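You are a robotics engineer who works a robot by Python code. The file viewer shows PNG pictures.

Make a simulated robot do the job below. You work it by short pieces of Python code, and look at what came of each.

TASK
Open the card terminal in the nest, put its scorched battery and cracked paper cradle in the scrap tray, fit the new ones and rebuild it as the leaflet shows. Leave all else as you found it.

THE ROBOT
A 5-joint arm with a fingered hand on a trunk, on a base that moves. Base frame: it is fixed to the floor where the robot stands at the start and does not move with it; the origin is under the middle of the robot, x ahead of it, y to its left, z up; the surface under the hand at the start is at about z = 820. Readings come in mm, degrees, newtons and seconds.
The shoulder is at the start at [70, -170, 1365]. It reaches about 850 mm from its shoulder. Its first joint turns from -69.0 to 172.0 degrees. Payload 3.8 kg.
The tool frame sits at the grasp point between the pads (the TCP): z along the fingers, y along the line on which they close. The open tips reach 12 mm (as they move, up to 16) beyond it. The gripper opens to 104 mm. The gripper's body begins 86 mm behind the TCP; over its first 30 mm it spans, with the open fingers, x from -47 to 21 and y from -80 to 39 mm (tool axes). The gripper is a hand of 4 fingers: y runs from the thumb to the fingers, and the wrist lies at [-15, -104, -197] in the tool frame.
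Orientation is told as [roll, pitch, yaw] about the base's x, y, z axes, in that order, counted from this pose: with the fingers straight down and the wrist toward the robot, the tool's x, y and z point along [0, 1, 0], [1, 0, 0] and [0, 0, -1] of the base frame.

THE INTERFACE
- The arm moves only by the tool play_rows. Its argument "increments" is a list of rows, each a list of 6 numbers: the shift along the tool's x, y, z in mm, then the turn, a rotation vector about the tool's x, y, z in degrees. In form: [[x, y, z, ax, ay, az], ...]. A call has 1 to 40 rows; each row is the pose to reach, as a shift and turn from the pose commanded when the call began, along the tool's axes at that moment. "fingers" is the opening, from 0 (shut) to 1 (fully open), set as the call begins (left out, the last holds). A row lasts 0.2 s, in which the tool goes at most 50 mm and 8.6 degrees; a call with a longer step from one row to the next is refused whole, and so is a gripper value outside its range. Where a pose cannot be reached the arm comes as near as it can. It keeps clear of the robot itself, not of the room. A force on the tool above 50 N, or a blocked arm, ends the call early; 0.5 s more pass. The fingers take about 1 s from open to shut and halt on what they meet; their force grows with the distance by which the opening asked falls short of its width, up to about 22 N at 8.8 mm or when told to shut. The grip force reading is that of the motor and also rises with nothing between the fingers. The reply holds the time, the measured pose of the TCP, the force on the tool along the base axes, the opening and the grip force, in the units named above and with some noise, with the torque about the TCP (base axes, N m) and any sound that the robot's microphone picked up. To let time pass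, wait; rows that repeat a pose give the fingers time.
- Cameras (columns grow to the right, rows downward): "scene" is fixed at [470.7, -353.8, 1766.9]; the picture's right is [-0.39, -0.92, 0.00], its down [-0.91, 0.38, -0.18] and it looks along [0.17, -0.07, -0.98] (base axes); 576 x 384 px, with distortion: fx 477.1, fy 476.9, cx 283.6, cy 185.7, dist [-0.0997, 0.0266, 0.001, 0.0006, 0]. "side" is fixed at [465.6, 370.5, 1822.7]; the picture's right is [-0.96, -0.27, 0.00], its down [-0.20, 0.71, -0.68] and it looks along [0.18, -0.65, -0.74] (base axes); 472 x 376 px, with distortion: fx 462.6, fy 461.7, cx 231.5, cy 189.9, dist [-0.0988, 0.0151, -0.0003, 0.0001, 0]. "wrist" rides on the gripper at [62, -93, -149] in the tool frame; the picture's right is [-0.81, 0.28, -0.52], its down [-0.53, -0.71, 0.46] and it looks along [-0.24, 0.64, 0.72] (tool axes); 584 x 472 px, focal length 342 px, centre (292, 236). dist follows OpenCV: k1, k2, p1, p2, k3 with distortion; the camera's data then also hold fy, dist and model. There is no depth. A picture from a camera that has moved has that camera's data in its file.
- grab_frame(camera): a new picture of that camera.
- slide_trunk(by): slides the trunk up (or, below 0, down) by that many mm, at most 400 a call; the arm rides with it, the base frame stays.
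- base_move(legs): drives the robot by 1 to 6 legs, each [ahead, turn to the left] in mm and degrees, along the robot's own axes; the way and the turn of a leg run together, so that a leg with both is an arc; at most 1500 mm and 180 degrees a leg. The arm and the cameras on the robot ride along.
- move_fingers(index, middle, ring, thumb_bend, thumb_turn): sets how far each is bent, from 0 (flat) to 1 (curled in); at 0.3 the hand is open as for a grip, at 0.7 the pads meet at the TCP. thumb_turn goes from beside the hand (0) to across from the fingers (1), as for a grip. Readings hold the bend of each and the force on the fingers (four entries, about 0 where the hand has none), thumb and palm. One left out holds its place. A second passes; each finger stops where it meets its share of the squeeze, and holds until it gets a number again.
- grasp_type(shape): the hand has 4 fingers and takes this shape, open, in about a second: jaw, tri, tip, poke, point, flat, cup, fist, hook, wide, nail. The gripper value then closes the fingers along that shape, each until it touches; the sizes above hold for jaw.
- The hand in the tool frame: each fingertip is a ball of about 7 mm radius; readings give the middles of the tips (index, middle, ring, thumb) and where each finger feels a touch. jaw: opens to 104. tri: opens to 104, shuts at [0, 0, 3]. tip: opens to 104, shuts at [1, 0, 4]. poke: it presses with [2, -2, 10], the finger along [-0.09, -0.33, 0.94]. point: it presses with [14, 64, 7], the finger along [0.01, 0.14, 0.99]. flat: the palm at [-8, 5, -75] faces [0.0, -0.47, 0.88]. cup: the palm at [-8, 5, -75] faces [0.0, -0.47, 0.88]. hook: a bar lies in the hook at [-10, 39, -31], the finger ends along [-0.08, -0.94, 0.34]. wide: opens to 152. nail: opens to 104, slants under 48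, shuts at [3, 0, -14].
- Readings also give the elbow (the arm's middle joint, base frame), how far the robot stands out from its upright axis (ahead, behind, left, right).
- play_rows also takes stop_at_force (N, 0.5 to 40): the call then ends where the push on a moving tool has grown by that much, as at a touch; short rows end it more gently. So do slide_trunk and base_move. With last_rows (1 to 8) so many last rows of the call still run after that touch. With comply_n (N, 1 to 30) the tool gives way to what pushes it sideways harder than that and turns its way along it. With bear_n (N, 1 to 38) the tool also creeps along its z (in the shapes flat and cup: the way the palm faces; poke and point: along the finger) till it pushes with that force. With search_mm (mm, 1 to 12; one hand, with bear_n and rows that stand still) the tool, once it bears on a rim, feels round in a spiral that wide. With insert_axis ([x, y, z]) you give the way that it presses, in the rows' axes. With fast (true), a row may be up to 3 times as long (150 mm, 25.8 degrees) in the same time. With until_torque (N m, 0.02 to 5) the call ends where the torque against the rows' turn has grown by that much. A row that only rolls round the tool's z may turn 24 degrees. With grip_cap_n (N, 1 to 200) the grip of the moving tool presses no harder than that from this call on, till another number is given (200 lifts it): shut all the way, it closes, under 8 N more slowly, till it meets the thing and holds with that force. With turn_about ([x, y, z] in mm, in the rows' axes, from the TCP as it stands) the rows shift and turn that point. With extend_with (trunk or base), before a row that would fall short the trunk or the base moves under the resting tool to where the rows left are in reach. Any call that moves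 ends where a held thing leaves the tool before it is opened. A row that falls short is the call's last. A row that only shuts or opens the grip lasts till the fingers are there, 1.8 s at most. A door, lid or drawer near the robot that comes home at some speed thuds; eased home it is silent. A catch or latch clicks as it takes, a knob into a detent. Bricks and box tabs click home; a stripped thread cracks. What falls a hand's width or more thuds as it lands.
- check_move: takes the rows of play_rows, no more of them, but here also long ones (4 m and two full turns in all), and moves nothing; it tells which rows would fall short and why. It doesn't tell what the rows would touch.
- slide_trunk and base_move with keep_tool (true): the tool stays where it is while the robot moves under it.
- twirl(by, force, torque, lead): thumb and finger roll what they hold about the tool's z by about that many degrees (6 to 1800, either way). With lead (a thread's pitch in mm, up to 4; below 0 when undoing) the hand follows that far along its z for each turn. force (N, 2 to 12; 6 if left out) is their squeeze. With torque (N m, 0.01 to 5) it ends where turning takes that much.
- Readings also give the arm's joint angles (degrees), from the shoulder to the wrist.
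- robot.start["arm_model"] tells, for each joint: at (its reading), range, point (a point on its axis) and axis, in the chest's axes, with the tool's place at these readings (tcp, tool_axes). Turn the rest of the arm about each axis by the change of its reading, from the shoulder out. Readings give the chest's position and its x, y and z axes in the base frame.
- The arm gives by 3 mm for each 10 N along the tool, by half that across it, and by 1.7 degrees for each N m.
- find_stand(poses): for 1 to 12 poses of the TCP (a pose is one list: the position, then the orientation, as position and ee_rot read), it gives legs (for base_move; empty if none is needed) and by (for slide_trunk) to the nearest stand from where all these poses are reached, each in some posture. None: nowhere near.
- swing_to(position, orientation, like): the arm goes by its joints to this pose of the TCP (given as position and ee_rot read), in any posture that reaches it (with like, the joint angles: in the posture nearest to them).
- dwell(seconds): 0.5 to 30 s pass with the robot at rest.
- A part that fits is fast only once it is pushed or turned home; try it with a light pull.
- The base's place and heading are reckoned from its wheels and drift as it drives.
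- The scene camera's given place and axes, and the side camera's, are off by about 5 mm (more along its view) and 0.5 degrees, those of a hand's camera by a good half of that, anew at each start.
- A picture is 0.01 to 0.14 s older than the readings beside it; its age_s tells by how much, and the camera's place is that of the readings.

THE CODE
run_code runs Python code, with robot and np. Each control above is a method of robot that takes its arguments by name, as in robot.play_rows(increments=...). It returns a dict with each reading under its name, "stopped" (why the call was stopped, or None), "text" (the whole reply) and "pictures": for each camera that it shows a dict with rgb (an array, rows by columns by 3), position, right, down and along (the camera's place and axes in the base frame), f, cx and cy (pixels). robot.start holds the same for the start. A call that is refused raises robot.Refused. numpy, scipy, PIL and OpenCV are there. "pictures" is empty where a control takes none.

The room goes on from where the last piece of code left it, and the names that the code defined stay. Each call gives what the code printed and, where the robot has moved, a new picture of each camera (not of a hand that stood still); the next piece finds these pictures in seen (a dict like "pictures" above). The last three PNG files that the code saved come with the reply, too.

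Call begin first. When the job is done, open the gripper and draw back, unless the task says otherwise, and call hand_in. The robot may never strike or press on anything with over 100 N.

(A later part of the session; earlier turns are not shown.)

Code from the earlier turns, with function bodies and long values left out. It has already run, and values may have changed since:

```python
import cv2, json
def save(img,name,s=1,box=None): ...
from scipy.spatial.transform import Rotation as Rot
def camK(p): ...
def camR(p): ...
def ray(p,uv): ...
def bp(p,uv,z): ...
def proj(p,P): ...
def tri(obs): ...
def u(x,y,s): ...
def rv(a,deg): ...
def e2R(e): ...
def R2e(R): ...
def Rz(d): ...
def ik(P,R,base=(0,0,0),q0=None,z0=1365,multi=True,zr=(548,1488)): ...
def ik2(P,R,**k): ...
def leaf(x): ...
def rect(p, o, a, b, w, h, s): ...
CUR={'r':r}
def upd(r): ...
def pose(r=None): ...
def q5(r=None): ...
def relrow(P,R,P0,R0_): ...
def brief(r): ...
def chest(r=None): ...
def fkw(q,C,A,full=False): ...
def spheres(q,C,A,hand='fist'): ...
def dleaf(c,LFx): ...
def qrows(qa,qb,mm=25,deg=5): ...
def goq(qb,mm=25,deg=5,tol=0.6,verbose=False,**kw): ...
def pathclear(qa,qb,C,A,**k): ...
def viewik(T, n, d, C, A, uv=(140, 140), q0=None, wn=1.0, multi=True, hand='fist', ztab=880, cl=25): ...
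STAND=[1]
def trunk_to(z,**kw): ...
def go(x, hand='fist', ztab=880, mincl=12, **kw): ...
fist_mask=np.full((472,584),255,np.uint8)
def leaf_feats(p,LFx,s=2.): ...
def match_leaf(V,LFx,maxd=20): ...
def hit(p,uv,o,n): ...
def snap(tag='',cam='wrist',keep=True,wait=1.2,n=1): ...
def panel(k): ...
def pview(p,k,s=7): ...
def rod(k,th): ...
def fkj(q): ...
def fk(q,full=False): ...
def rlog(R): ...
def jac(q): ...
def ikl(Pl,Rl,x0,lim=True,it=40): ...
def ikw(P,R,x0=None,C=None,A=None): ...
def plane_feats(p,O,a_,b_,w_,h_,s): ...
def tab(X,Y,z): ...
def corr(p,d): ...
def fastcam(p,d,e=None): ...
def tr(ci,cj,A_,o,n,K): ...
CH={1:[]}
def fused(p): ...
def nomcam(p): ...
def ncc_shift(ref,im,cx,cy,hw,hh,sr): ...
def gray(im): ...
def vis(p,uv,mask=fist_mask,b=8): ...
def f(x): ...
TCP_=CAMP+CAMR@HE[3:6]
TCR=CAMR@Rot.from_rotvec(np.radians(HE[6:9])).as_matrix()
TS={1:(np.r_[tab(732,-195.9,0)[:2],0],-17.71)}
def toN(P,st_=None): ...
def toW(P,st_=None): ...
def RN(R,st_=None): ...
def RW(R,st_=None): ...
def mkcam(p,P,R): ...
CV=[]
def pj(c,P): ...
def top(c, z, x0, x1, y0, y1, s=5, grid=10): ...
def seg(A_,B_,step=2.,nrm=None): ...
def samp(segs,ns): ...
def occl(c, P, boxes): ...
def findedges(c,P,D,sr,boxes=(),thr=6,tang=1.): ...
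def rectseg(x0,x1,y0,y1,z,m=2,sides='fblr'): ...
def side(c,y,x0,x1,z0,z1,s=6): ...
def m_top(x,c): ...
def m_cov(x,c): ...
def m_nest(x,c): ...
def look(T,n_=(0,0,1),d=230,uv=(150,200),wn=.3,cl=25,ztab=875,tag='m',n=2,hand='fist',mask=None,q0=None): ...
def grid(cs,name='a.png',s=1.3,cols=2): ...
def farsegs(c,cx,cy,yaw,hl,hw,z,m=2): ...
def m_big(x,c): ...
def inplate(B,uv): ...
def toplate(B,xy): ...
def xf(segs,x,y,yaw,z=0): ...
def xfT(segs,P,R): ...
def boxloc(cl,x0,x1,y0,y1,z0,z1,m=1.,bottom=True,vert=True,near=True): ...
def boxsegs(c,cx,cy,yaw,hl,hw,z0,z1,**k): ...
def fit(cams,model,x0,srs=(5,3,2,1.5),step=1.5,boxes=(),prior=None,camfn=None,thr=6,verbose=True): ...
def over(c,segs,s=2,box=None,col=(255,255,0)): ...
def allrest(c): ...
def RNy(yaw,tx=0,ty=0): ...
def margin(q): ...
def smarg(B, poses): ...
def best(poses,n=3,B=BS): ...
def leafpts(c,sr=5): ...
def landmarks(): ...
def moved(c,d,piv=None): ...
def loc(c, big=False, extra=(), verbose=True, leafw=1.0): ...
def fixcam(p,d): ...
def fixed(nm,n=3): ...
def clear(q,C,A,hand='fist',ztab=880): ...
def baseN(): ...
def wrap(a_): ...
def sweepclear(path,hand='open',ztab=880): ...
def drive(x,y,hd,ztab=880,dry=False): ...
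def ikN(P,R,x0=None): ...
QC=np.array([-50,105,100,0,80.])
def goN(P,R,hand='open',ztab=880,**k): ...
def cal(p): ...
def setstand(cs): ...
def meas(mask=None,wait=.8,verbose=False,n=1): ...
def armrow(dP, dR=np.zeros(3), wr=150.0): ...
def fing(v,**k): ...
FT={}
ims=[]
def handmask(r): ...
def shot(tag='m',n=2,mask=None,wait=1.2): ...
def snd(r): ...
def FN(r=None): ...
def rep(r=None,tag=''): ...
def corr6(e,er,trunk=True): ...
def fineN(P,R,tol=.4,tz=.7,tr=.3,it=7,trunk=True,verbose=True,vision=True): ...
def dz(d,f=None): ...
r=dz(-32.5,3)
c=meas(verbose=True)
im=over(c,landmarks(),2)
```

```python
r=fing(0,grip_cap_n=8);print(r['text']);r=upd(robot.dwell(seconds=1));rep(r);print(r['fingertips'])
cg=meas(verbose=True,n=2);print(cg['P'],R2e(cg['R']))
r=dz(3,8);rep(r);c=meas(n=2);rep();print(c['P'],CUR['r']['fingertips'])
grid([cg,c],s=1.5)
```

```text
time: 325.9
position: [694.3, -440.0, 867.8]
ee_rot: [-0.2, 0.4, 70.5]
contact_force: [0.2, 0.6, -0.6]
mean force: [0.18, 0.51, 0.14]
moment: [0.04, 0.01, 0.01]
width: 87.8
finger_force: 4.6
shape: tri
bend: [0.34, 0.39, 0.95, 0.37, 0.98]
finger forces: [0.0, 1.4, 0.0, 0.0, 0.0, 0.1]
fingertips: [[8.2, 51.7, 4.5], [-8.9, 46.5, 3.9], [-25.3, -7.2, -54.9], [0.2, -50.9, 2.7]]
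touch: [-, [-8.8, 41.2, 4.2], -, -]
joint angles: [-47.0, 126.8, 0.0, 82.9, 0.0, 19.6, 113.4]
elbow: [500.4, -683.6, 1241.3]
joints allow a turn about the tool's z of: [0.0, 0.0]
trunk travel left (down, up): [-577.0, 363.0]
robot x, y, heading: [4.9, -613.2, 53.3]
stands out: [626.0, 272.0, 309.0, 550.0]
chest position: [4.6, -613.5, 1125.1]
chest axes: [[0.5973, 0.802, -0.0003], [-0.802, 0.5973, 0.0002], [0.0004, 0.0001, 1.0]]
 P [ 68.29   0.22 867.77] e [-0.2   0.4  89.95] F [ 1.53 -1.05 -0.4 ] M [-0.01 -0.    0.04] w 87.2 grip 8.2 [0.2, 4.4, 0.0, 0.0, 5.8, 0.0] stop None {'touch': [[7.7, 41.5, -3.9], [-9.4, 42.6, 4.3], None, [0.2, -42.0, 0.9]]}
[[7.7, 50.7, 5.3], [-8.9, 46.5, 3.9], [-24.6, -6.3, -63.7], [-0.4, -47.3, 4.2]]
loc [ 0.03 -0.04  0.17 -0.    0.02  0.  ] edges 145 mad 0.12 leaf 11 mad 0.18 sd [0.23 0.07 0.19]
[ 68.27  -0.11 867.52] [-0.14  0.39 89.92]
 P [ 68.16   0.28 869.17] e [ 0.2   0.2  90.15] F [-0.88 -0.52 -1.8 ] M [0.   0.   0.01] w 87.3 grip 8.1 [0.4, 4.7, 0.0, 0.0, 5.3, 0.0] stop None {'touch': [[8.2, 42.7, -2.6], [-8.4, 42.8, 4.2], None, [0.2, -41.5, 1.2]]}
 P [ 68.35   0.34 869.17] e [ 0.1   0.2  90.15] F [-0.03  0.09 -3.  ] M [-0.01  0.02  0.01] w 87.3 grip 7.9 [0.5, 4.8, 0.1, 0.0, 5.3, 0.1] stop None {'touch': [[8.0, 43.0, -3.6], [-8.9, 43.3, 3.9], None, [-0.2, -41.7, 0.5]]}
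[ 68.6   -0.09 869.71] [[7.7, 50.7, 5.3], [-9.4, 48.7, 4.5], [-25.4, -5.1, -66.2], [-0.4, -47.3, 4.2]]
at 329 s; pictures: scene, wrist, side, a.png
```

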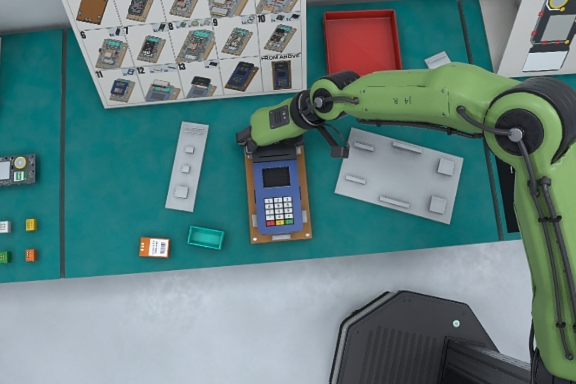

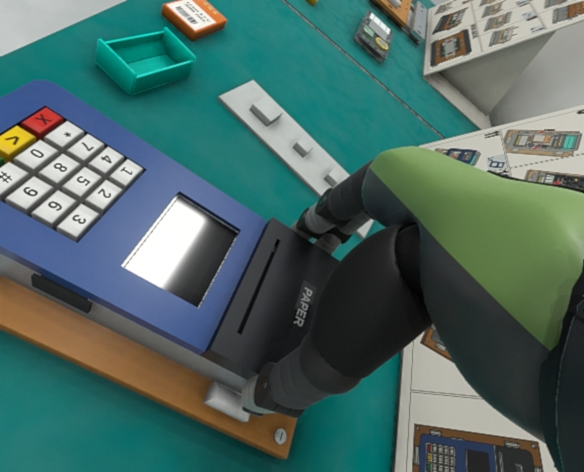

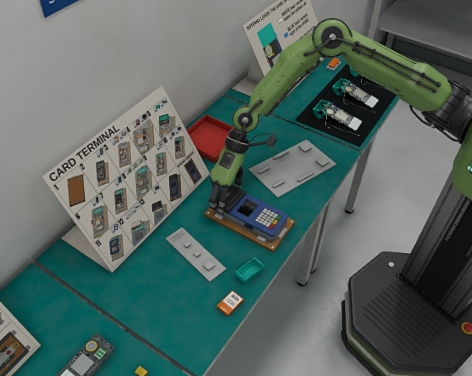

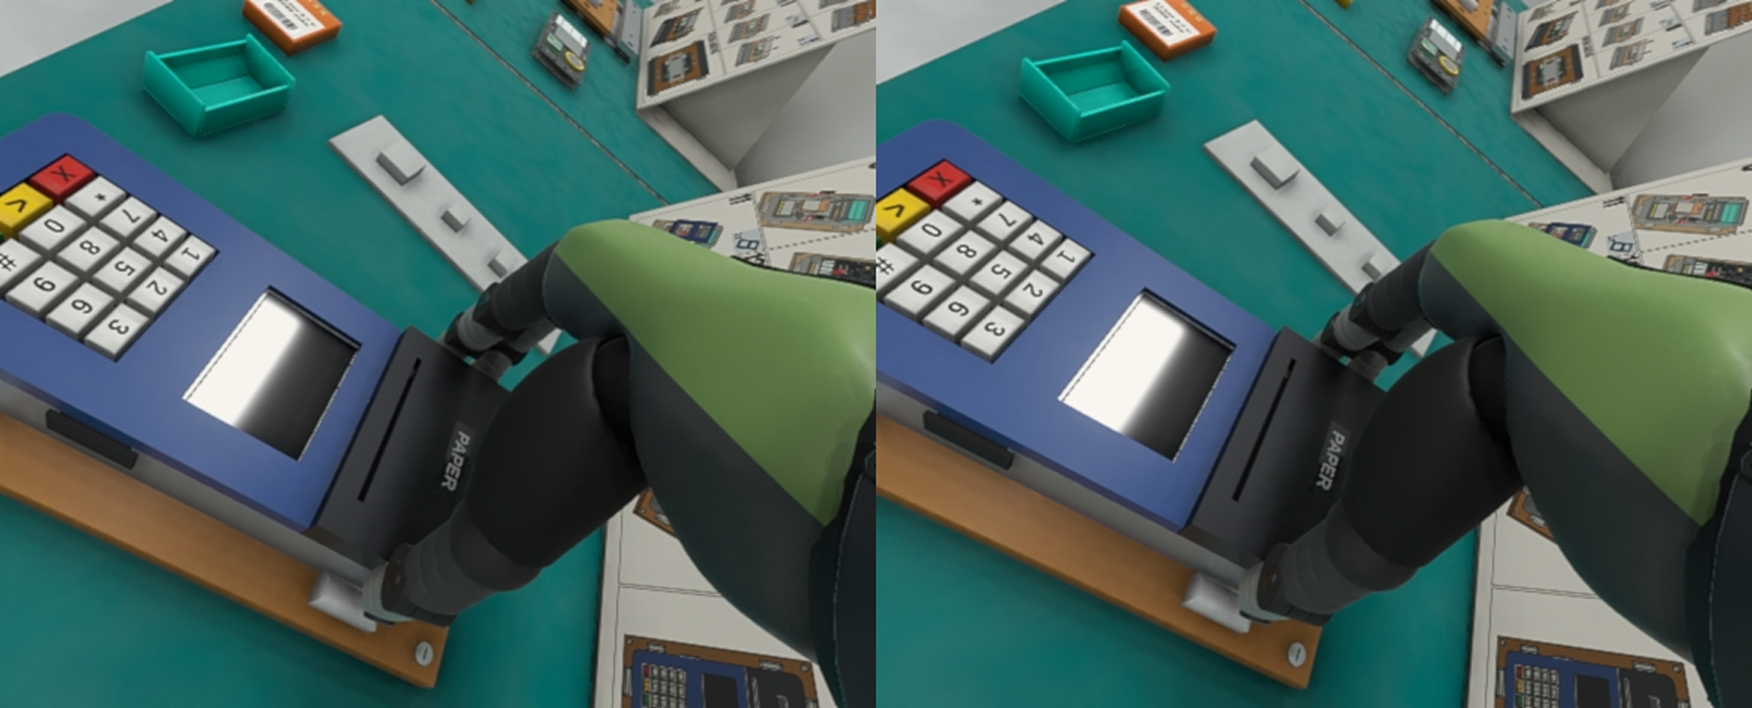

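```python
def poseseg(S,x,piv=(0,0,0)):
    R=Rot.from_rotvec(np.radians(x[3:6])).as_matrix();piv=np.array(piv,float)
    return xfT(S,piv+x[:3]-R@piv,R)
S_TOP=[([-88,42.05,863.8],[36,42.05,863.8]),([-88,-42.05,863.8],[36,-42.05,863.8]),([-98.5,-32,863.8],[-98.5,32,863.8])]+rectseg(-12,24.2,-25.9,25.9,863.8)
S_COV=[([40,41.95,869.55],[88,41.95,869.55]),([40,-41.95,869.55],[88,-41.95,869.55]),([38.1,-39,869.55],[38.1,39,869.55]),([97.65,-32,869.55],[97.65,32,869.55])]
def zof(c,S): return fit([c],lambda x,c:poseseg(S,np.r_[0,0,x[0],0,0,0]),[0],srs=(4,2,1.5),verbose=False)[0]
print('before',zof(cg,S_TOP),zof(cg,S_COV),'now',zof(c,S_TOP),zof(c,S_COV))
r=fing(0,grip_cap_n=14);r=upd(robot.dwell(seconds=1));rep(r)
for k in range(5):
    r=dz(1.5);rep(r);c=meas();print('   z',c['P'][2],'top',zof(c,S_TOP),'cover',zof(c,S_COV),FN())
    if zof(c,S_TOP)>1.2 or FN()[2]>-1.2 or FN()[2]<-12: break
```

```text
before 0.31784663938147617 0.2106126600853823 now 1.4075362100575548 -4.886506207038999
 P [ 68.31   0.44 869.47] e [ 0.1   0.   90.15] F [-0.14  0.69 -2.9 ] M [ 0.08  0.05 -0.05] w 85.7 grip 14.1 [7.0, 6.7, 0.1, 0.0, 12.3, 0.0] stop None {'touch': [[8.0, 42.3, -2.6], [-9.3, 41.8, 3.9], None, [0.8, -42.5, 1.5]]}
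 P [ 67.78   0.46 870.87] e [-0.    0.2  89.85] F [ 0.95  1.82 -1.9 ] M [ 0.12  0.03 -0.04] w 85.7 grip 14.3 [7.2, 7.1, 0.0, 0.0, 12.1, 0.1] stop None {'touch': [[8.2, 41.8, -2.4], [-9.0, 42.0, 3.7], None, [0.2, -42.6, 0.9]]}
   z 871.5252107302924 top 1.3663437551603341 cover 1.0398001303936883 [ 0.98  1.72 -1.5 ]
at 332 s; pictures: scene, wrist, side
```

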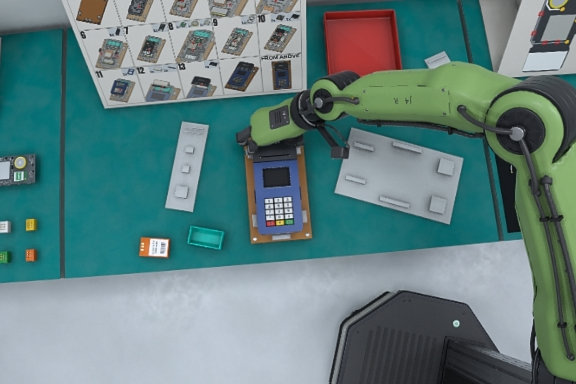

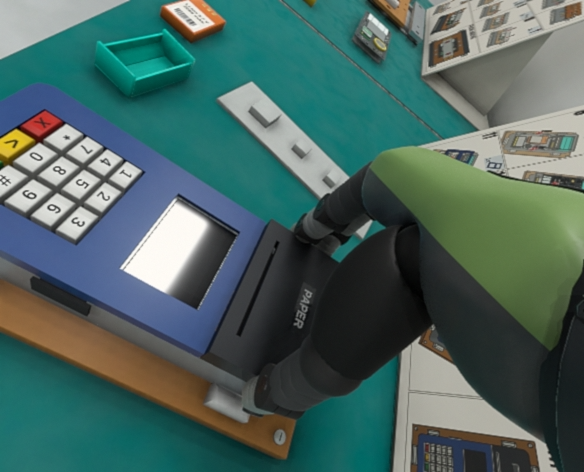

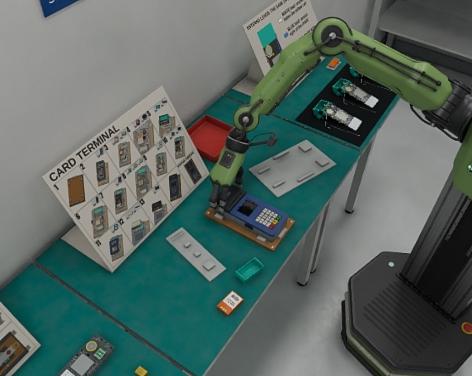

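```python
c=meas(n=3,verbose=True)
for cc in (cg,c):
    fit([cc],lambda x,c:poseseg(S_TOP,x,(-30,0,863.8)),np.zeros(6),srs=(4,2,1.5),prior=[1,1,3,1,2,.5])
save(np.vstack([side(cc,-42,-70,110,820,885,8) for cc in (cg,c)]),'a.png')
save(np.hstack([top(cc,863.8,-100,100,-60,60,4.5) for cc in (cg,c)]),'b.png')
```

```text
loc [ 0.48  0.13  0.37  0.01  0.01 -0.02] edges 147 mad 0.10 leaf 13 mad 0.24 sd [0.22 0.07 0.19]
fit [-0.27  0.28 -0.33  0.48  0.01  0.06] n 219 mad 0.05 inl 1.00 sd [0.07 0.17 0.36 0.24 0.12 0.07]
fit [-0.55  0.21  0.72  0.58 -0.93 -0.11] n 220 mad 0.07 inl 1.00 sd [0.07 0.17 0.36 0.24 0.12 0.07]
at 333 s; pictures: scene, wrist, side, a.png, b.png
```

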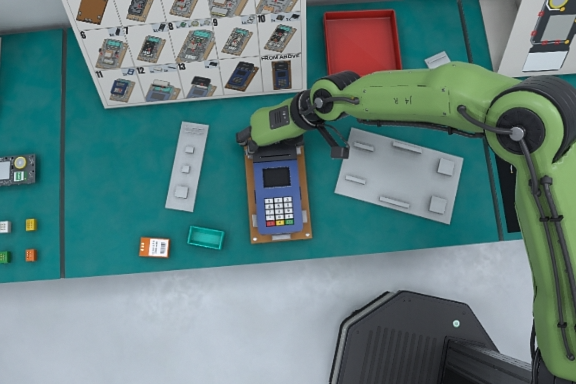

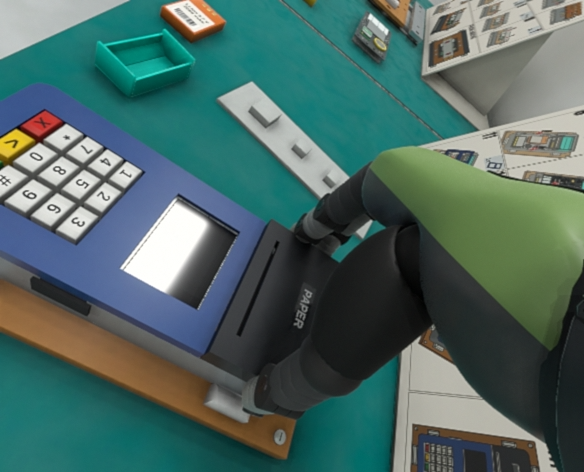

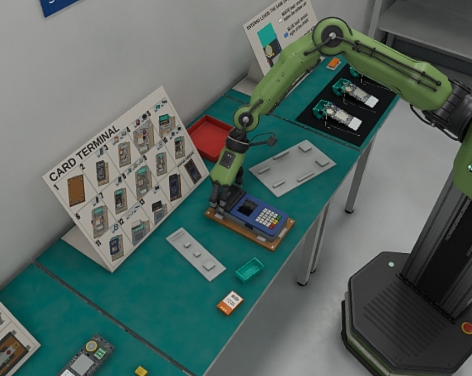

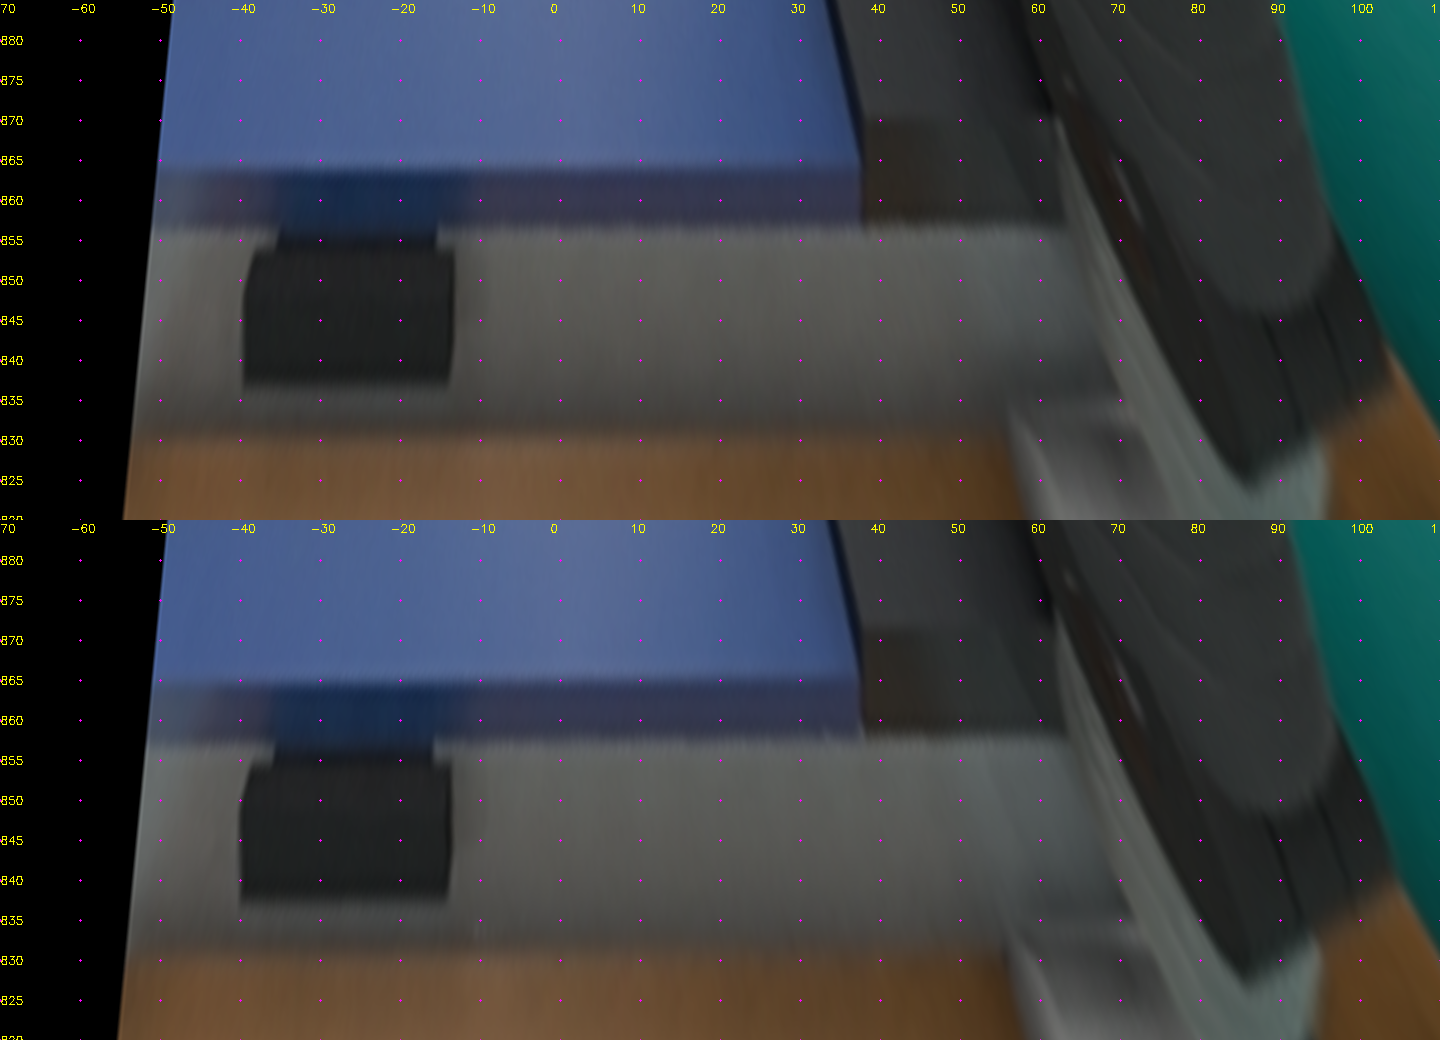

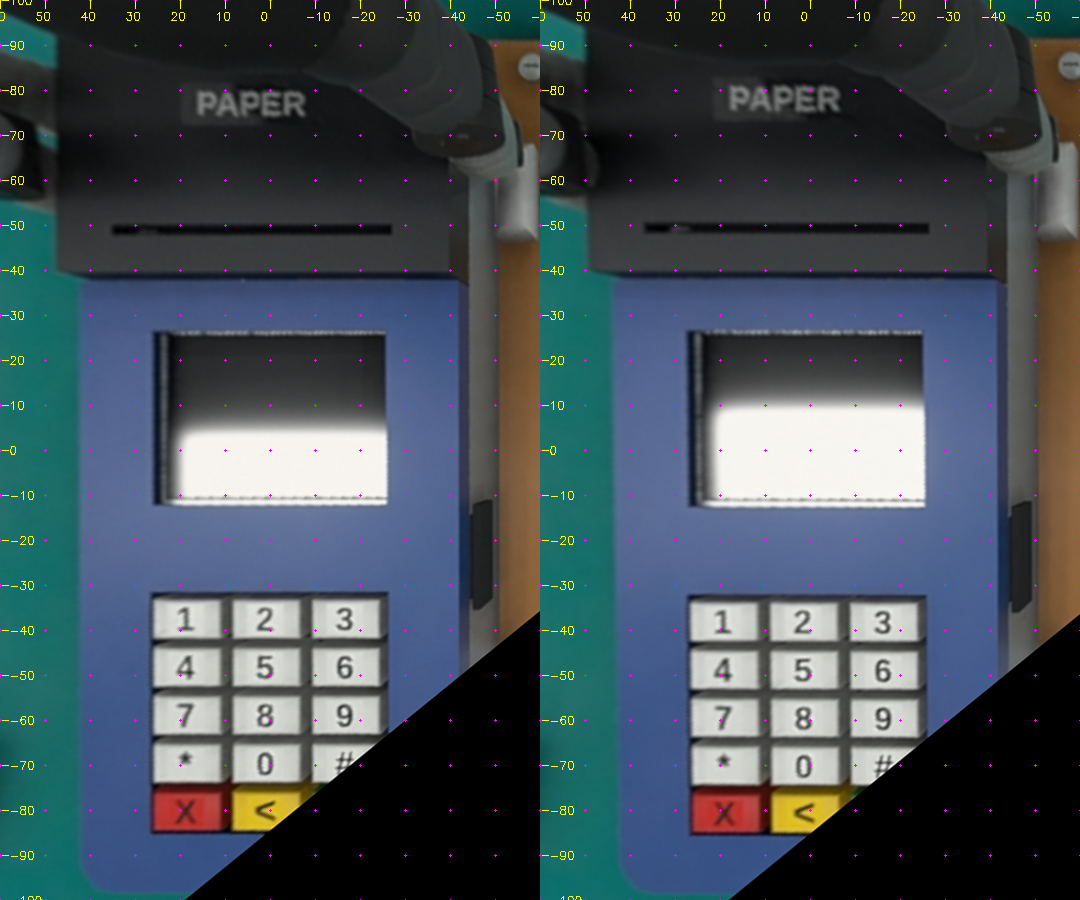

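```python
def force(n=4):
    L=[]
    for k in range(n):
        r=upd(robot.dwell(seconds=.5));Rr=Rz(TS[STAND[0]][1]).T;L.append(np.r_[Rr@r['contact_force'],Rr@r['moment']])
    return np.mean(L,0)
def nudge(dP=(0,0,0),dR=(0,0,0),trunk=True,**kw):
    qn,dz_=corr6(np.array(dP,float),np.radians(dR),trunk)
    if dz_>.5: dz(dz_)
    r=upd(robot.play_rows(increments=qrows(q5(),qn,10,3),**kw))
    if dz_<-.5: dz(dz_)
    return r
def shellpose(c): return fit([c],lambda x,c:poseseg(S_TOP,x,(-30,0,863.8)),np.zeros(6),srs=(4,2,1.5),prior=[1,1,3,1,2,.5],verbose=False)
print(force())
# rotation directions that the five joints can make about the TCP
C,A=chest();p_,r_,J=jac(q5());An=RN(A)
from scipy.linalg import null_space
Nn=null_space(J[:3,:5]);Wr=An@J[3:,:5]@Nn;nrm=np.cross(Wr[:,0],Wr[:,1]);nrm/=np.linalg.norm(nrm);print('turn not available about',nrm)
for dP,dR in (([0.3,.6,0],[0,0,0]),([0,0,0],[0,-.8,.8]),([0,0,0],[0,1.6,-1.6]),([0,0,0],[0,-.8,.8])):
    r=upd(robot.play_rows(increments=[armrow(dP,np.array(dR,float))]));c=meas();print(snd(r).keys(),c['P'],R2e(c['R']),'F',force(3),'shell',shellpose(c))
```

```text
[ 0.59  0.89 -1.82  0.07  0.01 -0.01]
turn not available about [-0.5  -0.72 -0.48]
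dict_keys(['touch']) [ 68.     0.1  871.42] [-0.03  0.27 89.99] F [-0.53  0.41 -2.1   0.08  0.02  0.01] shell [-0.89  0.43  0.87  0.52 -1.01  0.11]
dict_keys(['touch']) [ 68.54  -0.42 870.99] [-0.7   0.27 90.71] F [-0.19  0.25 -2.33  0.04  0.02 -0.03] shell [-0.64  0.2   0.66  0.62 -0.64 -0.11]
dict_keys(['touch']) [ 68.1    0.14 871.18] [ 0.21  0.18 89.21] F [-1.23 -0.61 -2.87 -0.    0.01  0.11] shell [-0.31  0.66  0.77  0.44 -0.86  0.06]
dict_keys(['touch']) [ 68.3   -0.02 871.04] [-0.27  0.16 90.03] F [ 0.61 -1.62 -1.37  0.03  0.02  0.09] shell [-0.18  0.63  0.51  0.49 -0.73  0.1 ]
at 346 s; pictures: scene, wrist, side
```

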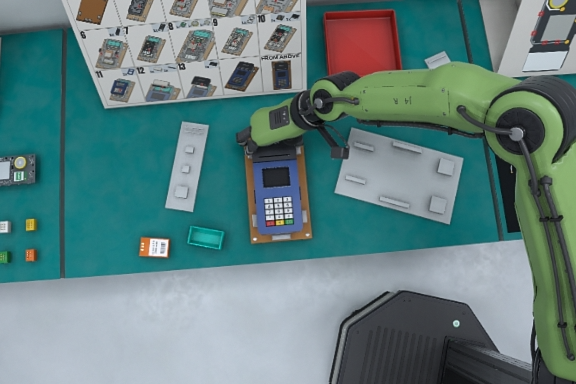

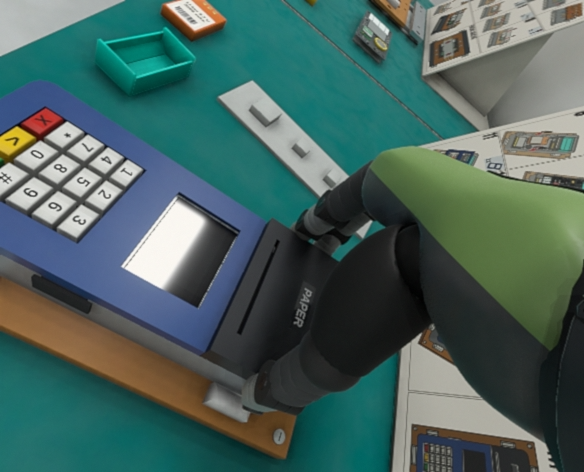

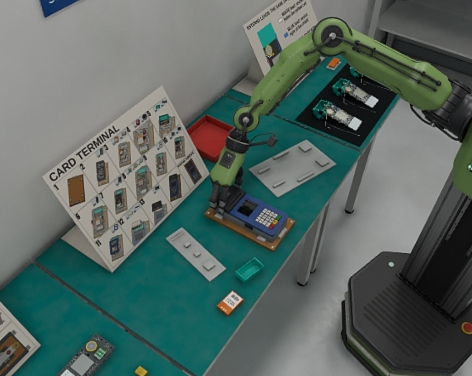

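```python
r=upd(robot.play_rows(increments=[armrow([0,.3,0],np.array([.2,-.2,.3]))]))
for k in range(3):
    r=dz(1.3);s_=snd(r);c=meas();sp=shellpose(c);F=force(3);print([k for k in s_],c['P'],R2e(c['R']),'F',F,'shell',sp,CUR['r']['touch'])
    if F[2]>-.8 or F[2]<-10: break
c=meas(n=3)
save(side(c,-42,-70,110,820,885,8),'a.png')
```

```text
['touch'] [ 68.58   0.11 871.79] [-0.46  0.12 90.35] F [-1.54 -0.75 -2.53  0.03  0.01  0.06] shell [-0.31  0.67  0.81  0.45 -0.9   0.1 ] [[7.5, 42.3, -0.8], [-9.5, 42.5, 5.9], None, [1.0, -41.9, 1.1]]
['touch'] [ 68.37   0.3  873.45] [-0.63  0.27 90.12] F [-1.66 -0.09 -2.77  0.04  0.02  0.04] shell [-0.3  -1.95  4.09  1.24 -1.63 -0.03] [[8.1, 42.1, -1.1], [-9.4, 42.4, 4.4], None, [0.5, -41.6, 1.3]]
['touch'] [ 68.44   0.27 874.34] [-0.49  0.15 90.17] F [-0.69 -0.35 -1.47  0.05  0.01 -0.01] shell [ 0.84 -1.97  4.4   1.3  -2.03 -0.09] [[9.1, 42.3, -1.1], [-9.2, 41.9, 5.4], None, [0.4, -42.0, 2.3]]
at 356 s; pictures: scene, wrist, side, a.png
```

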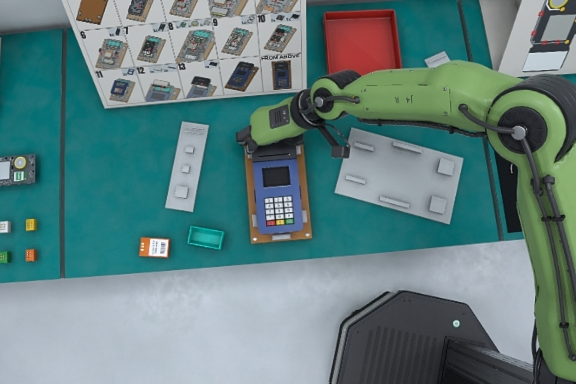

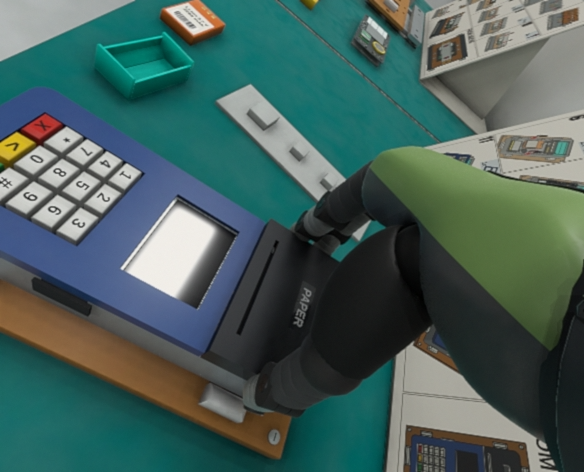

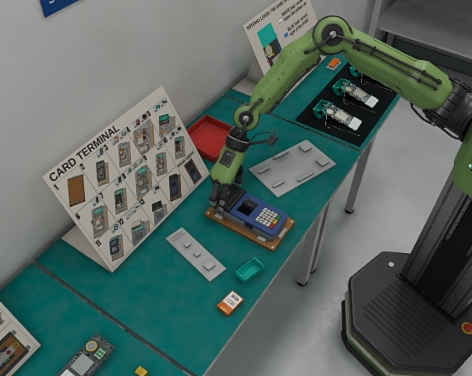

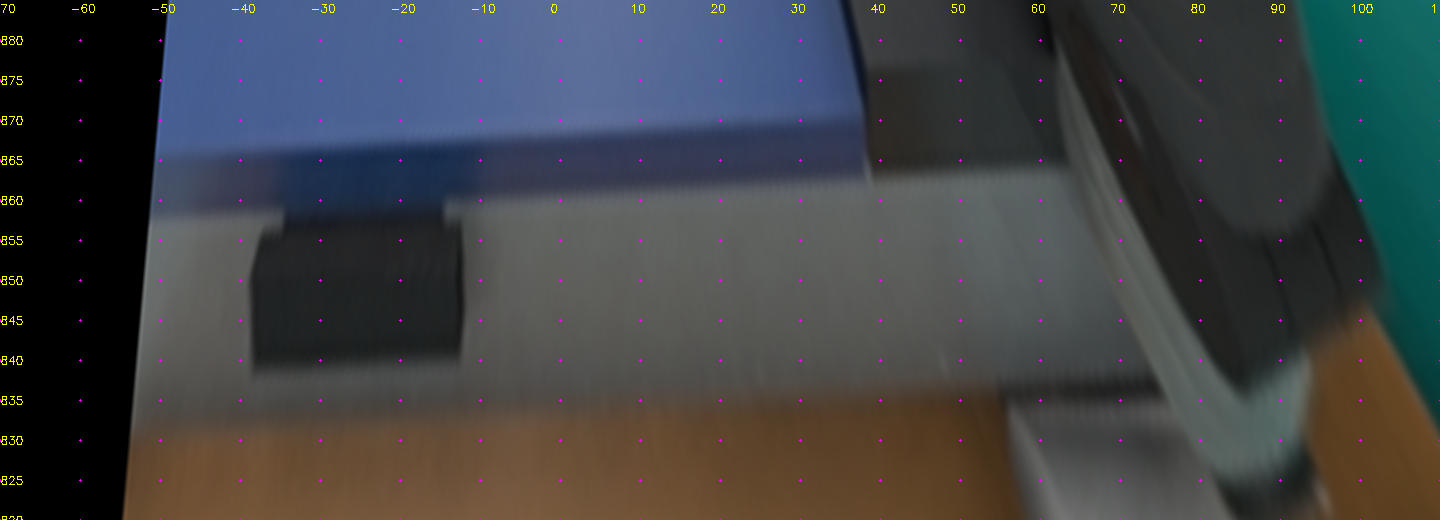

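```python
for k in range(8):
    r=dz(-1.3);s_=snd(r);F=force(2);P,R=pose();print([(k,v) for k,v in s_.items() if k!='touch'],toN(P),'F',F)
    if F[2]>1.5: break
c=meas(n=2);print(shellpose(c),c['P'])
r=fing(1);rep(r);c=meas(n=3);print(shellpose(c),shellpose(cg))
save(side(c,-42,-70,110,820,885,8),'a.png')
```

```text
[] [ 68.84   1.05 874.47] F [-0.13 -0.68  0.45  0.07  0.01  0.08]
[] [ 69.41   1.25 873.17] F [-1.4  -0.39  1.7   0.08 -0.01  0.08]
[-0.24  0.51  1.88  0.49 -1.86  0.02] [ 68.45   0.21 873.69]
 P [ 69.79   1.06 872.17] e [-0.4   0.1  90.15] F [ 0.84 -1.19  0.2 ] M [ 0.04  0.   -0.03] w 97.6 grip 0.0 [0.1, 0.0, 0.0, 0.0, 0.0, 0.1] stop None {}
[ 0.98 -0.46  1.7  -0.76  0.09  0.08] [-0.27  0.28 -0.33  0.48  0.01  0.06]
at 367 s; pictures: scene, wrist, side, a.png
```

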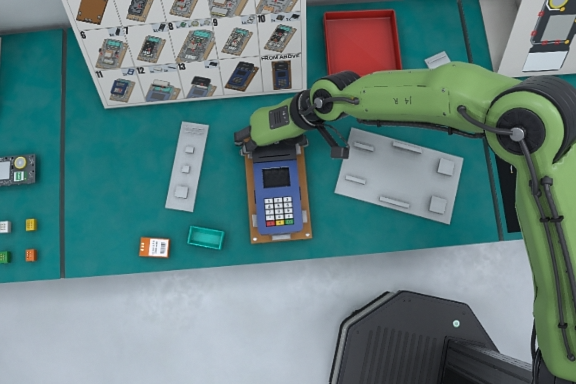

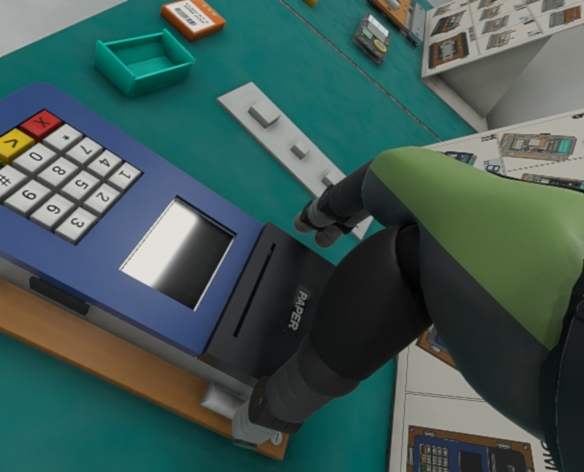

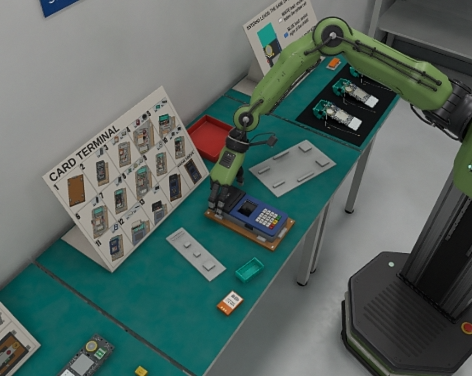

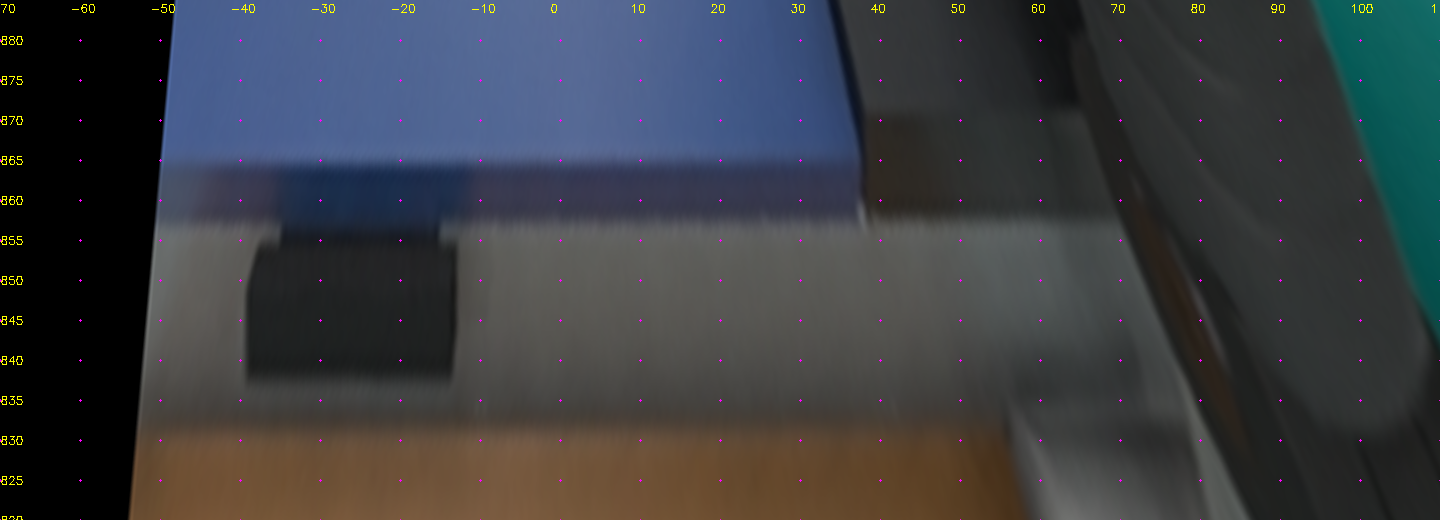

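```python
dz(50);upd(robot.grasp_type(shape='fist'))
v=[]
for T,n_,d in (([0,0,860],(0,0,1),220),([70,-42,855],(0.1,-1,.75),190),([90,0,855],(.55,-.3,1),200),([-90,0,850],(-1,-.3,.8),200)):
    v.append(loc(look(T,n_,d,uv=(150,200),wn=.4,cl=20,ztab=872)))
fit(v,lambda x,c:poseseg(S_TOP,x,(-30,0,863.8)),np.zeros(6),srs=(4,2,1.5))
fit(v,lambda x,c:poseseg(S_COV,x,(68,0,869.5)),np.zeros(6),srs=(4,2,1.5))
grid(v,s=1.5)
```

```text
look [ -62.    143.     63.57   38.6    95.76 1187.88] [-0.03 -0.59  0.   -1.56 10.03  1.31] [39.7, 'table']
loc [ 0.05 -0.46  0.15  0.    0.01 -0.06] edges 200 mad 0.09 leaf 11 mad 0.22 sd [0.15 0.09 0.16]
look [ -48.49  120.99   70.85   27.59   91.67 1137.33] [-1.38  2.97  0.41 -2.67 -9.95 -9.64] [13.2, 'table']
loc [ 0.63 -0.33 -0.14 -0.01  0.01  0.03] edges 224 mad 0.15 leaf 15 mad 0.08 sd [0.14 0.13 0.22]
look [ -52.14  129.74   54.64   43.86  108.54 1075.14] [-6.77  4.06  3.13 17.64  3.62 -0.92] [17.7, 'table']
loc [0.61 0.04 0.12 0.   0.01 0.02] edges 179 mad 0.09 leaf 56 mad 0.09 sd [0.1  0.12 0.16]
look [ -52.49  132.92   67.69   52.14  122.26 1090.35] [ 30.98 -29.29  13.5  -42.88  18.08 -10.3 ] [-5.0, 'table']
loc [ 0.35 -0.26 -0.42 -0.01  0.01  0.04] edges 216 mad 0.11 leaf 0 mad 0.00 sd [0.11 0.09 0.16]
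fit [ 1.2   0.29  0.94 -0.17  1.18  0.28] n 782 mad 0.28 inl 0.72 sd [0.05 0.04 0.08 0.08 0.07 0.05]
fit [ 0.33  1.11 -1.4   1.07 -0.87 -0.23] n 461 mad 0.26 inl 0.74 sd [0.04 0.06 0.1  0.11 0.27 0.06]
at 389 s; pictures: scene, wrist, side, a.png
```

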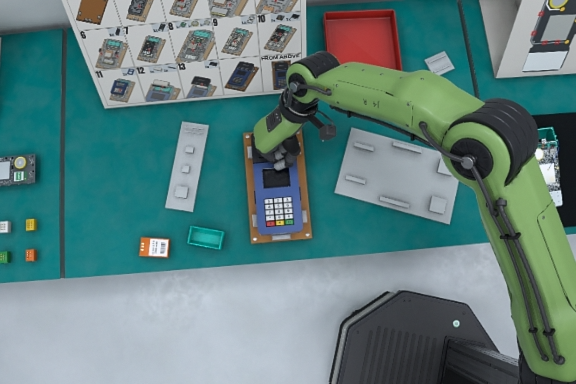

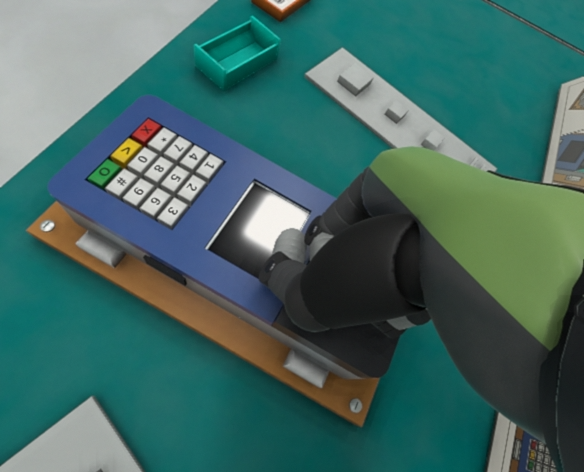

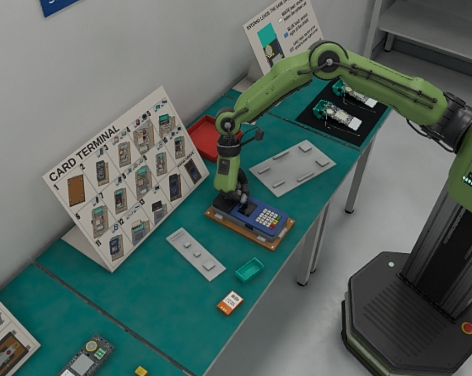

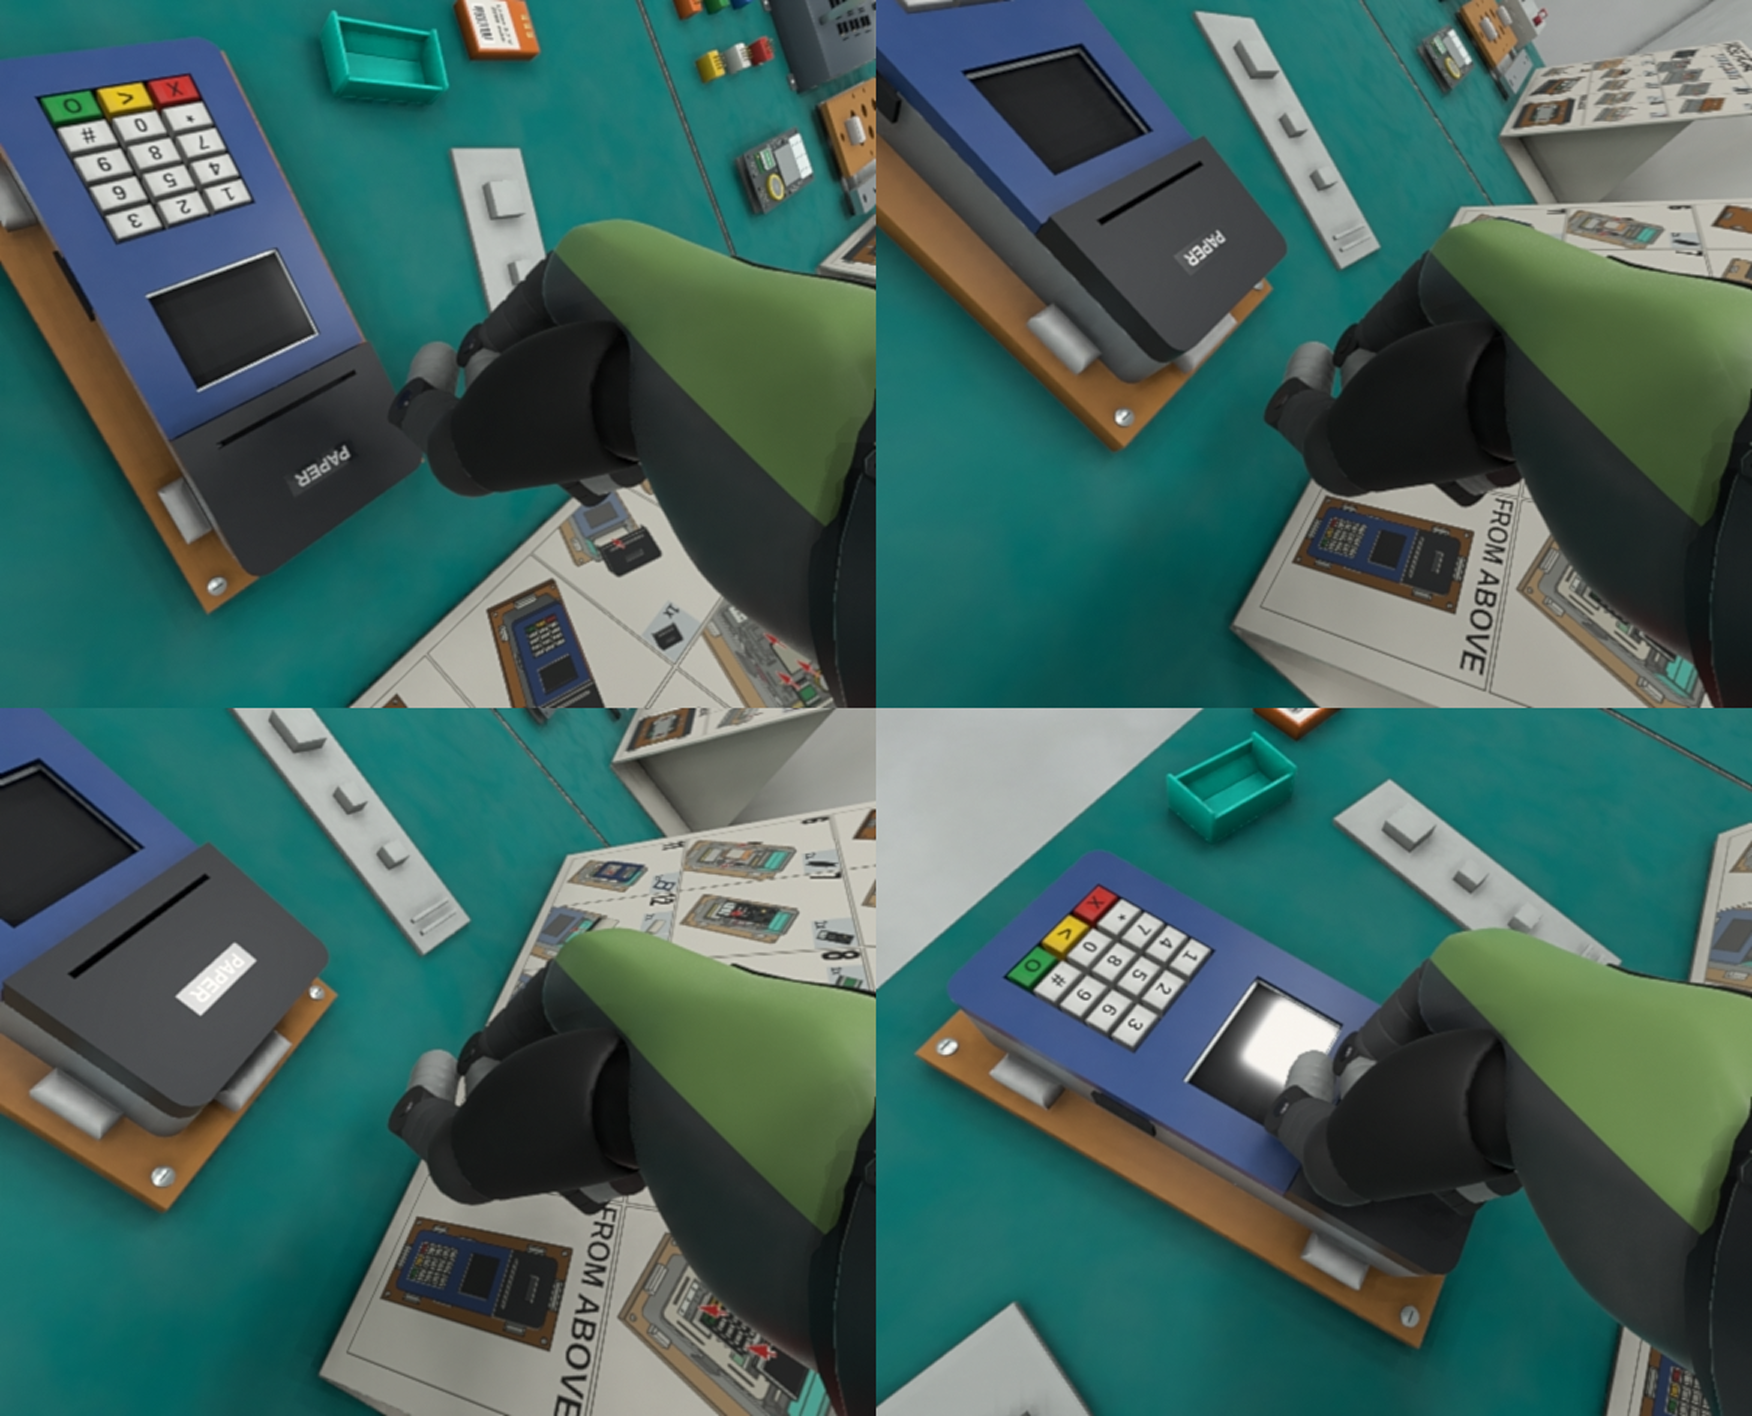

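```python
rep();print(force(3))
P,R=v[-1]['P'],v[-1]['R'];print([P+R@np.array(t) for t in CUR['r']['fingertips']])
dz(50)
def look(T,n_=(0,0,1),d=230,uv=(150,200),wn=.3,cl=25,ztab=875,tag='m',n=2,hand='fist',mask=None,q0=None,multi=False):
    C,A=chest();n_=np.array(n_,float);n_/=np.linalg.norm(n_)
    x,fu=viewik(toW(T),Rz(TS[STAND[0]][1])@n_,d,C,A,uv=uv,multi=multi,wn=wn,cl=cl,ztab=ztab,hand=hand,q0=QC if q0 is None else q0)
    m=clear(x[:5],np.r_[C[:2],x[5]],A,hand,ztab)
    for k in range(20):
        if m[0]>=cl-4 or m[1]!='table': break
        x[5]+=3;m=clear(x[:5],np.r_[C[:2],x[5]],A,hand,ztab)
    print('look',x,fu[:6],m)
    assert m[0]>=cl-6
    r=go(x,ztab=ztab,hand=hand);return shot(tag,n,mask)
for cc in v: fit([cc],lambda x,c:poseseg(S_TOP+S_COV,x,(0,0,863.8)),np.zeros(6),srs=(6,4,2,1.5),prior=[1,1,3,1,2,.5])
grid([over(cc,S_TOP+S_COV,1.5) for cc in v],s=1)
```

```text
P [ 42.41 -25.09 859.87] e [16.   14.7  97.75] F [0.02 0.85 0.  ] M [ 0.   -0.04  0.02] w 96.2 grip 0.0 [0.0, 0.1, 0.1, 0.0, 0.1, 0.0] stop None {}
[-0.38  0.18  0.5   0.   -0.    0.01]
[array([ 51.43, -14.98, 916.25]), array([ 67.08, -16.81, 911.55]), array([ 82.21, -16.18, 914.1 ]), array([ 25.34,  -4.1 , 878.37])]
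fit [ 1.11  0.57 -0.86  0.56  1.79 -0.04] n 381 mad 0.30 inl 0.74 sd [0.06 0.04 0.11 0.18 0.1  0.04]
fit [0.69 0.49 0.09 0.14 0.19 0.22] n 312 mad 0.11 inl 0.99 sd [0.05 0.11 0.12 0.07 0.08 0.06]
fit [ 0.82  0.4  -0.42  0.27  0.04  0.15] n 225 mad 0.07 inl 0.99 sd [0.04 0.11 0.17 0.09 0.13 0.07]
fit [ 1.3   0.24  1.21 -0.69  0.81  0.33] n 294 mad 0.09 inl 1.00 sd [0.09 0.1  0.29 0.18 0.15 0.05]
at 391 s; pictures: scene, wrist, side, a.png
```

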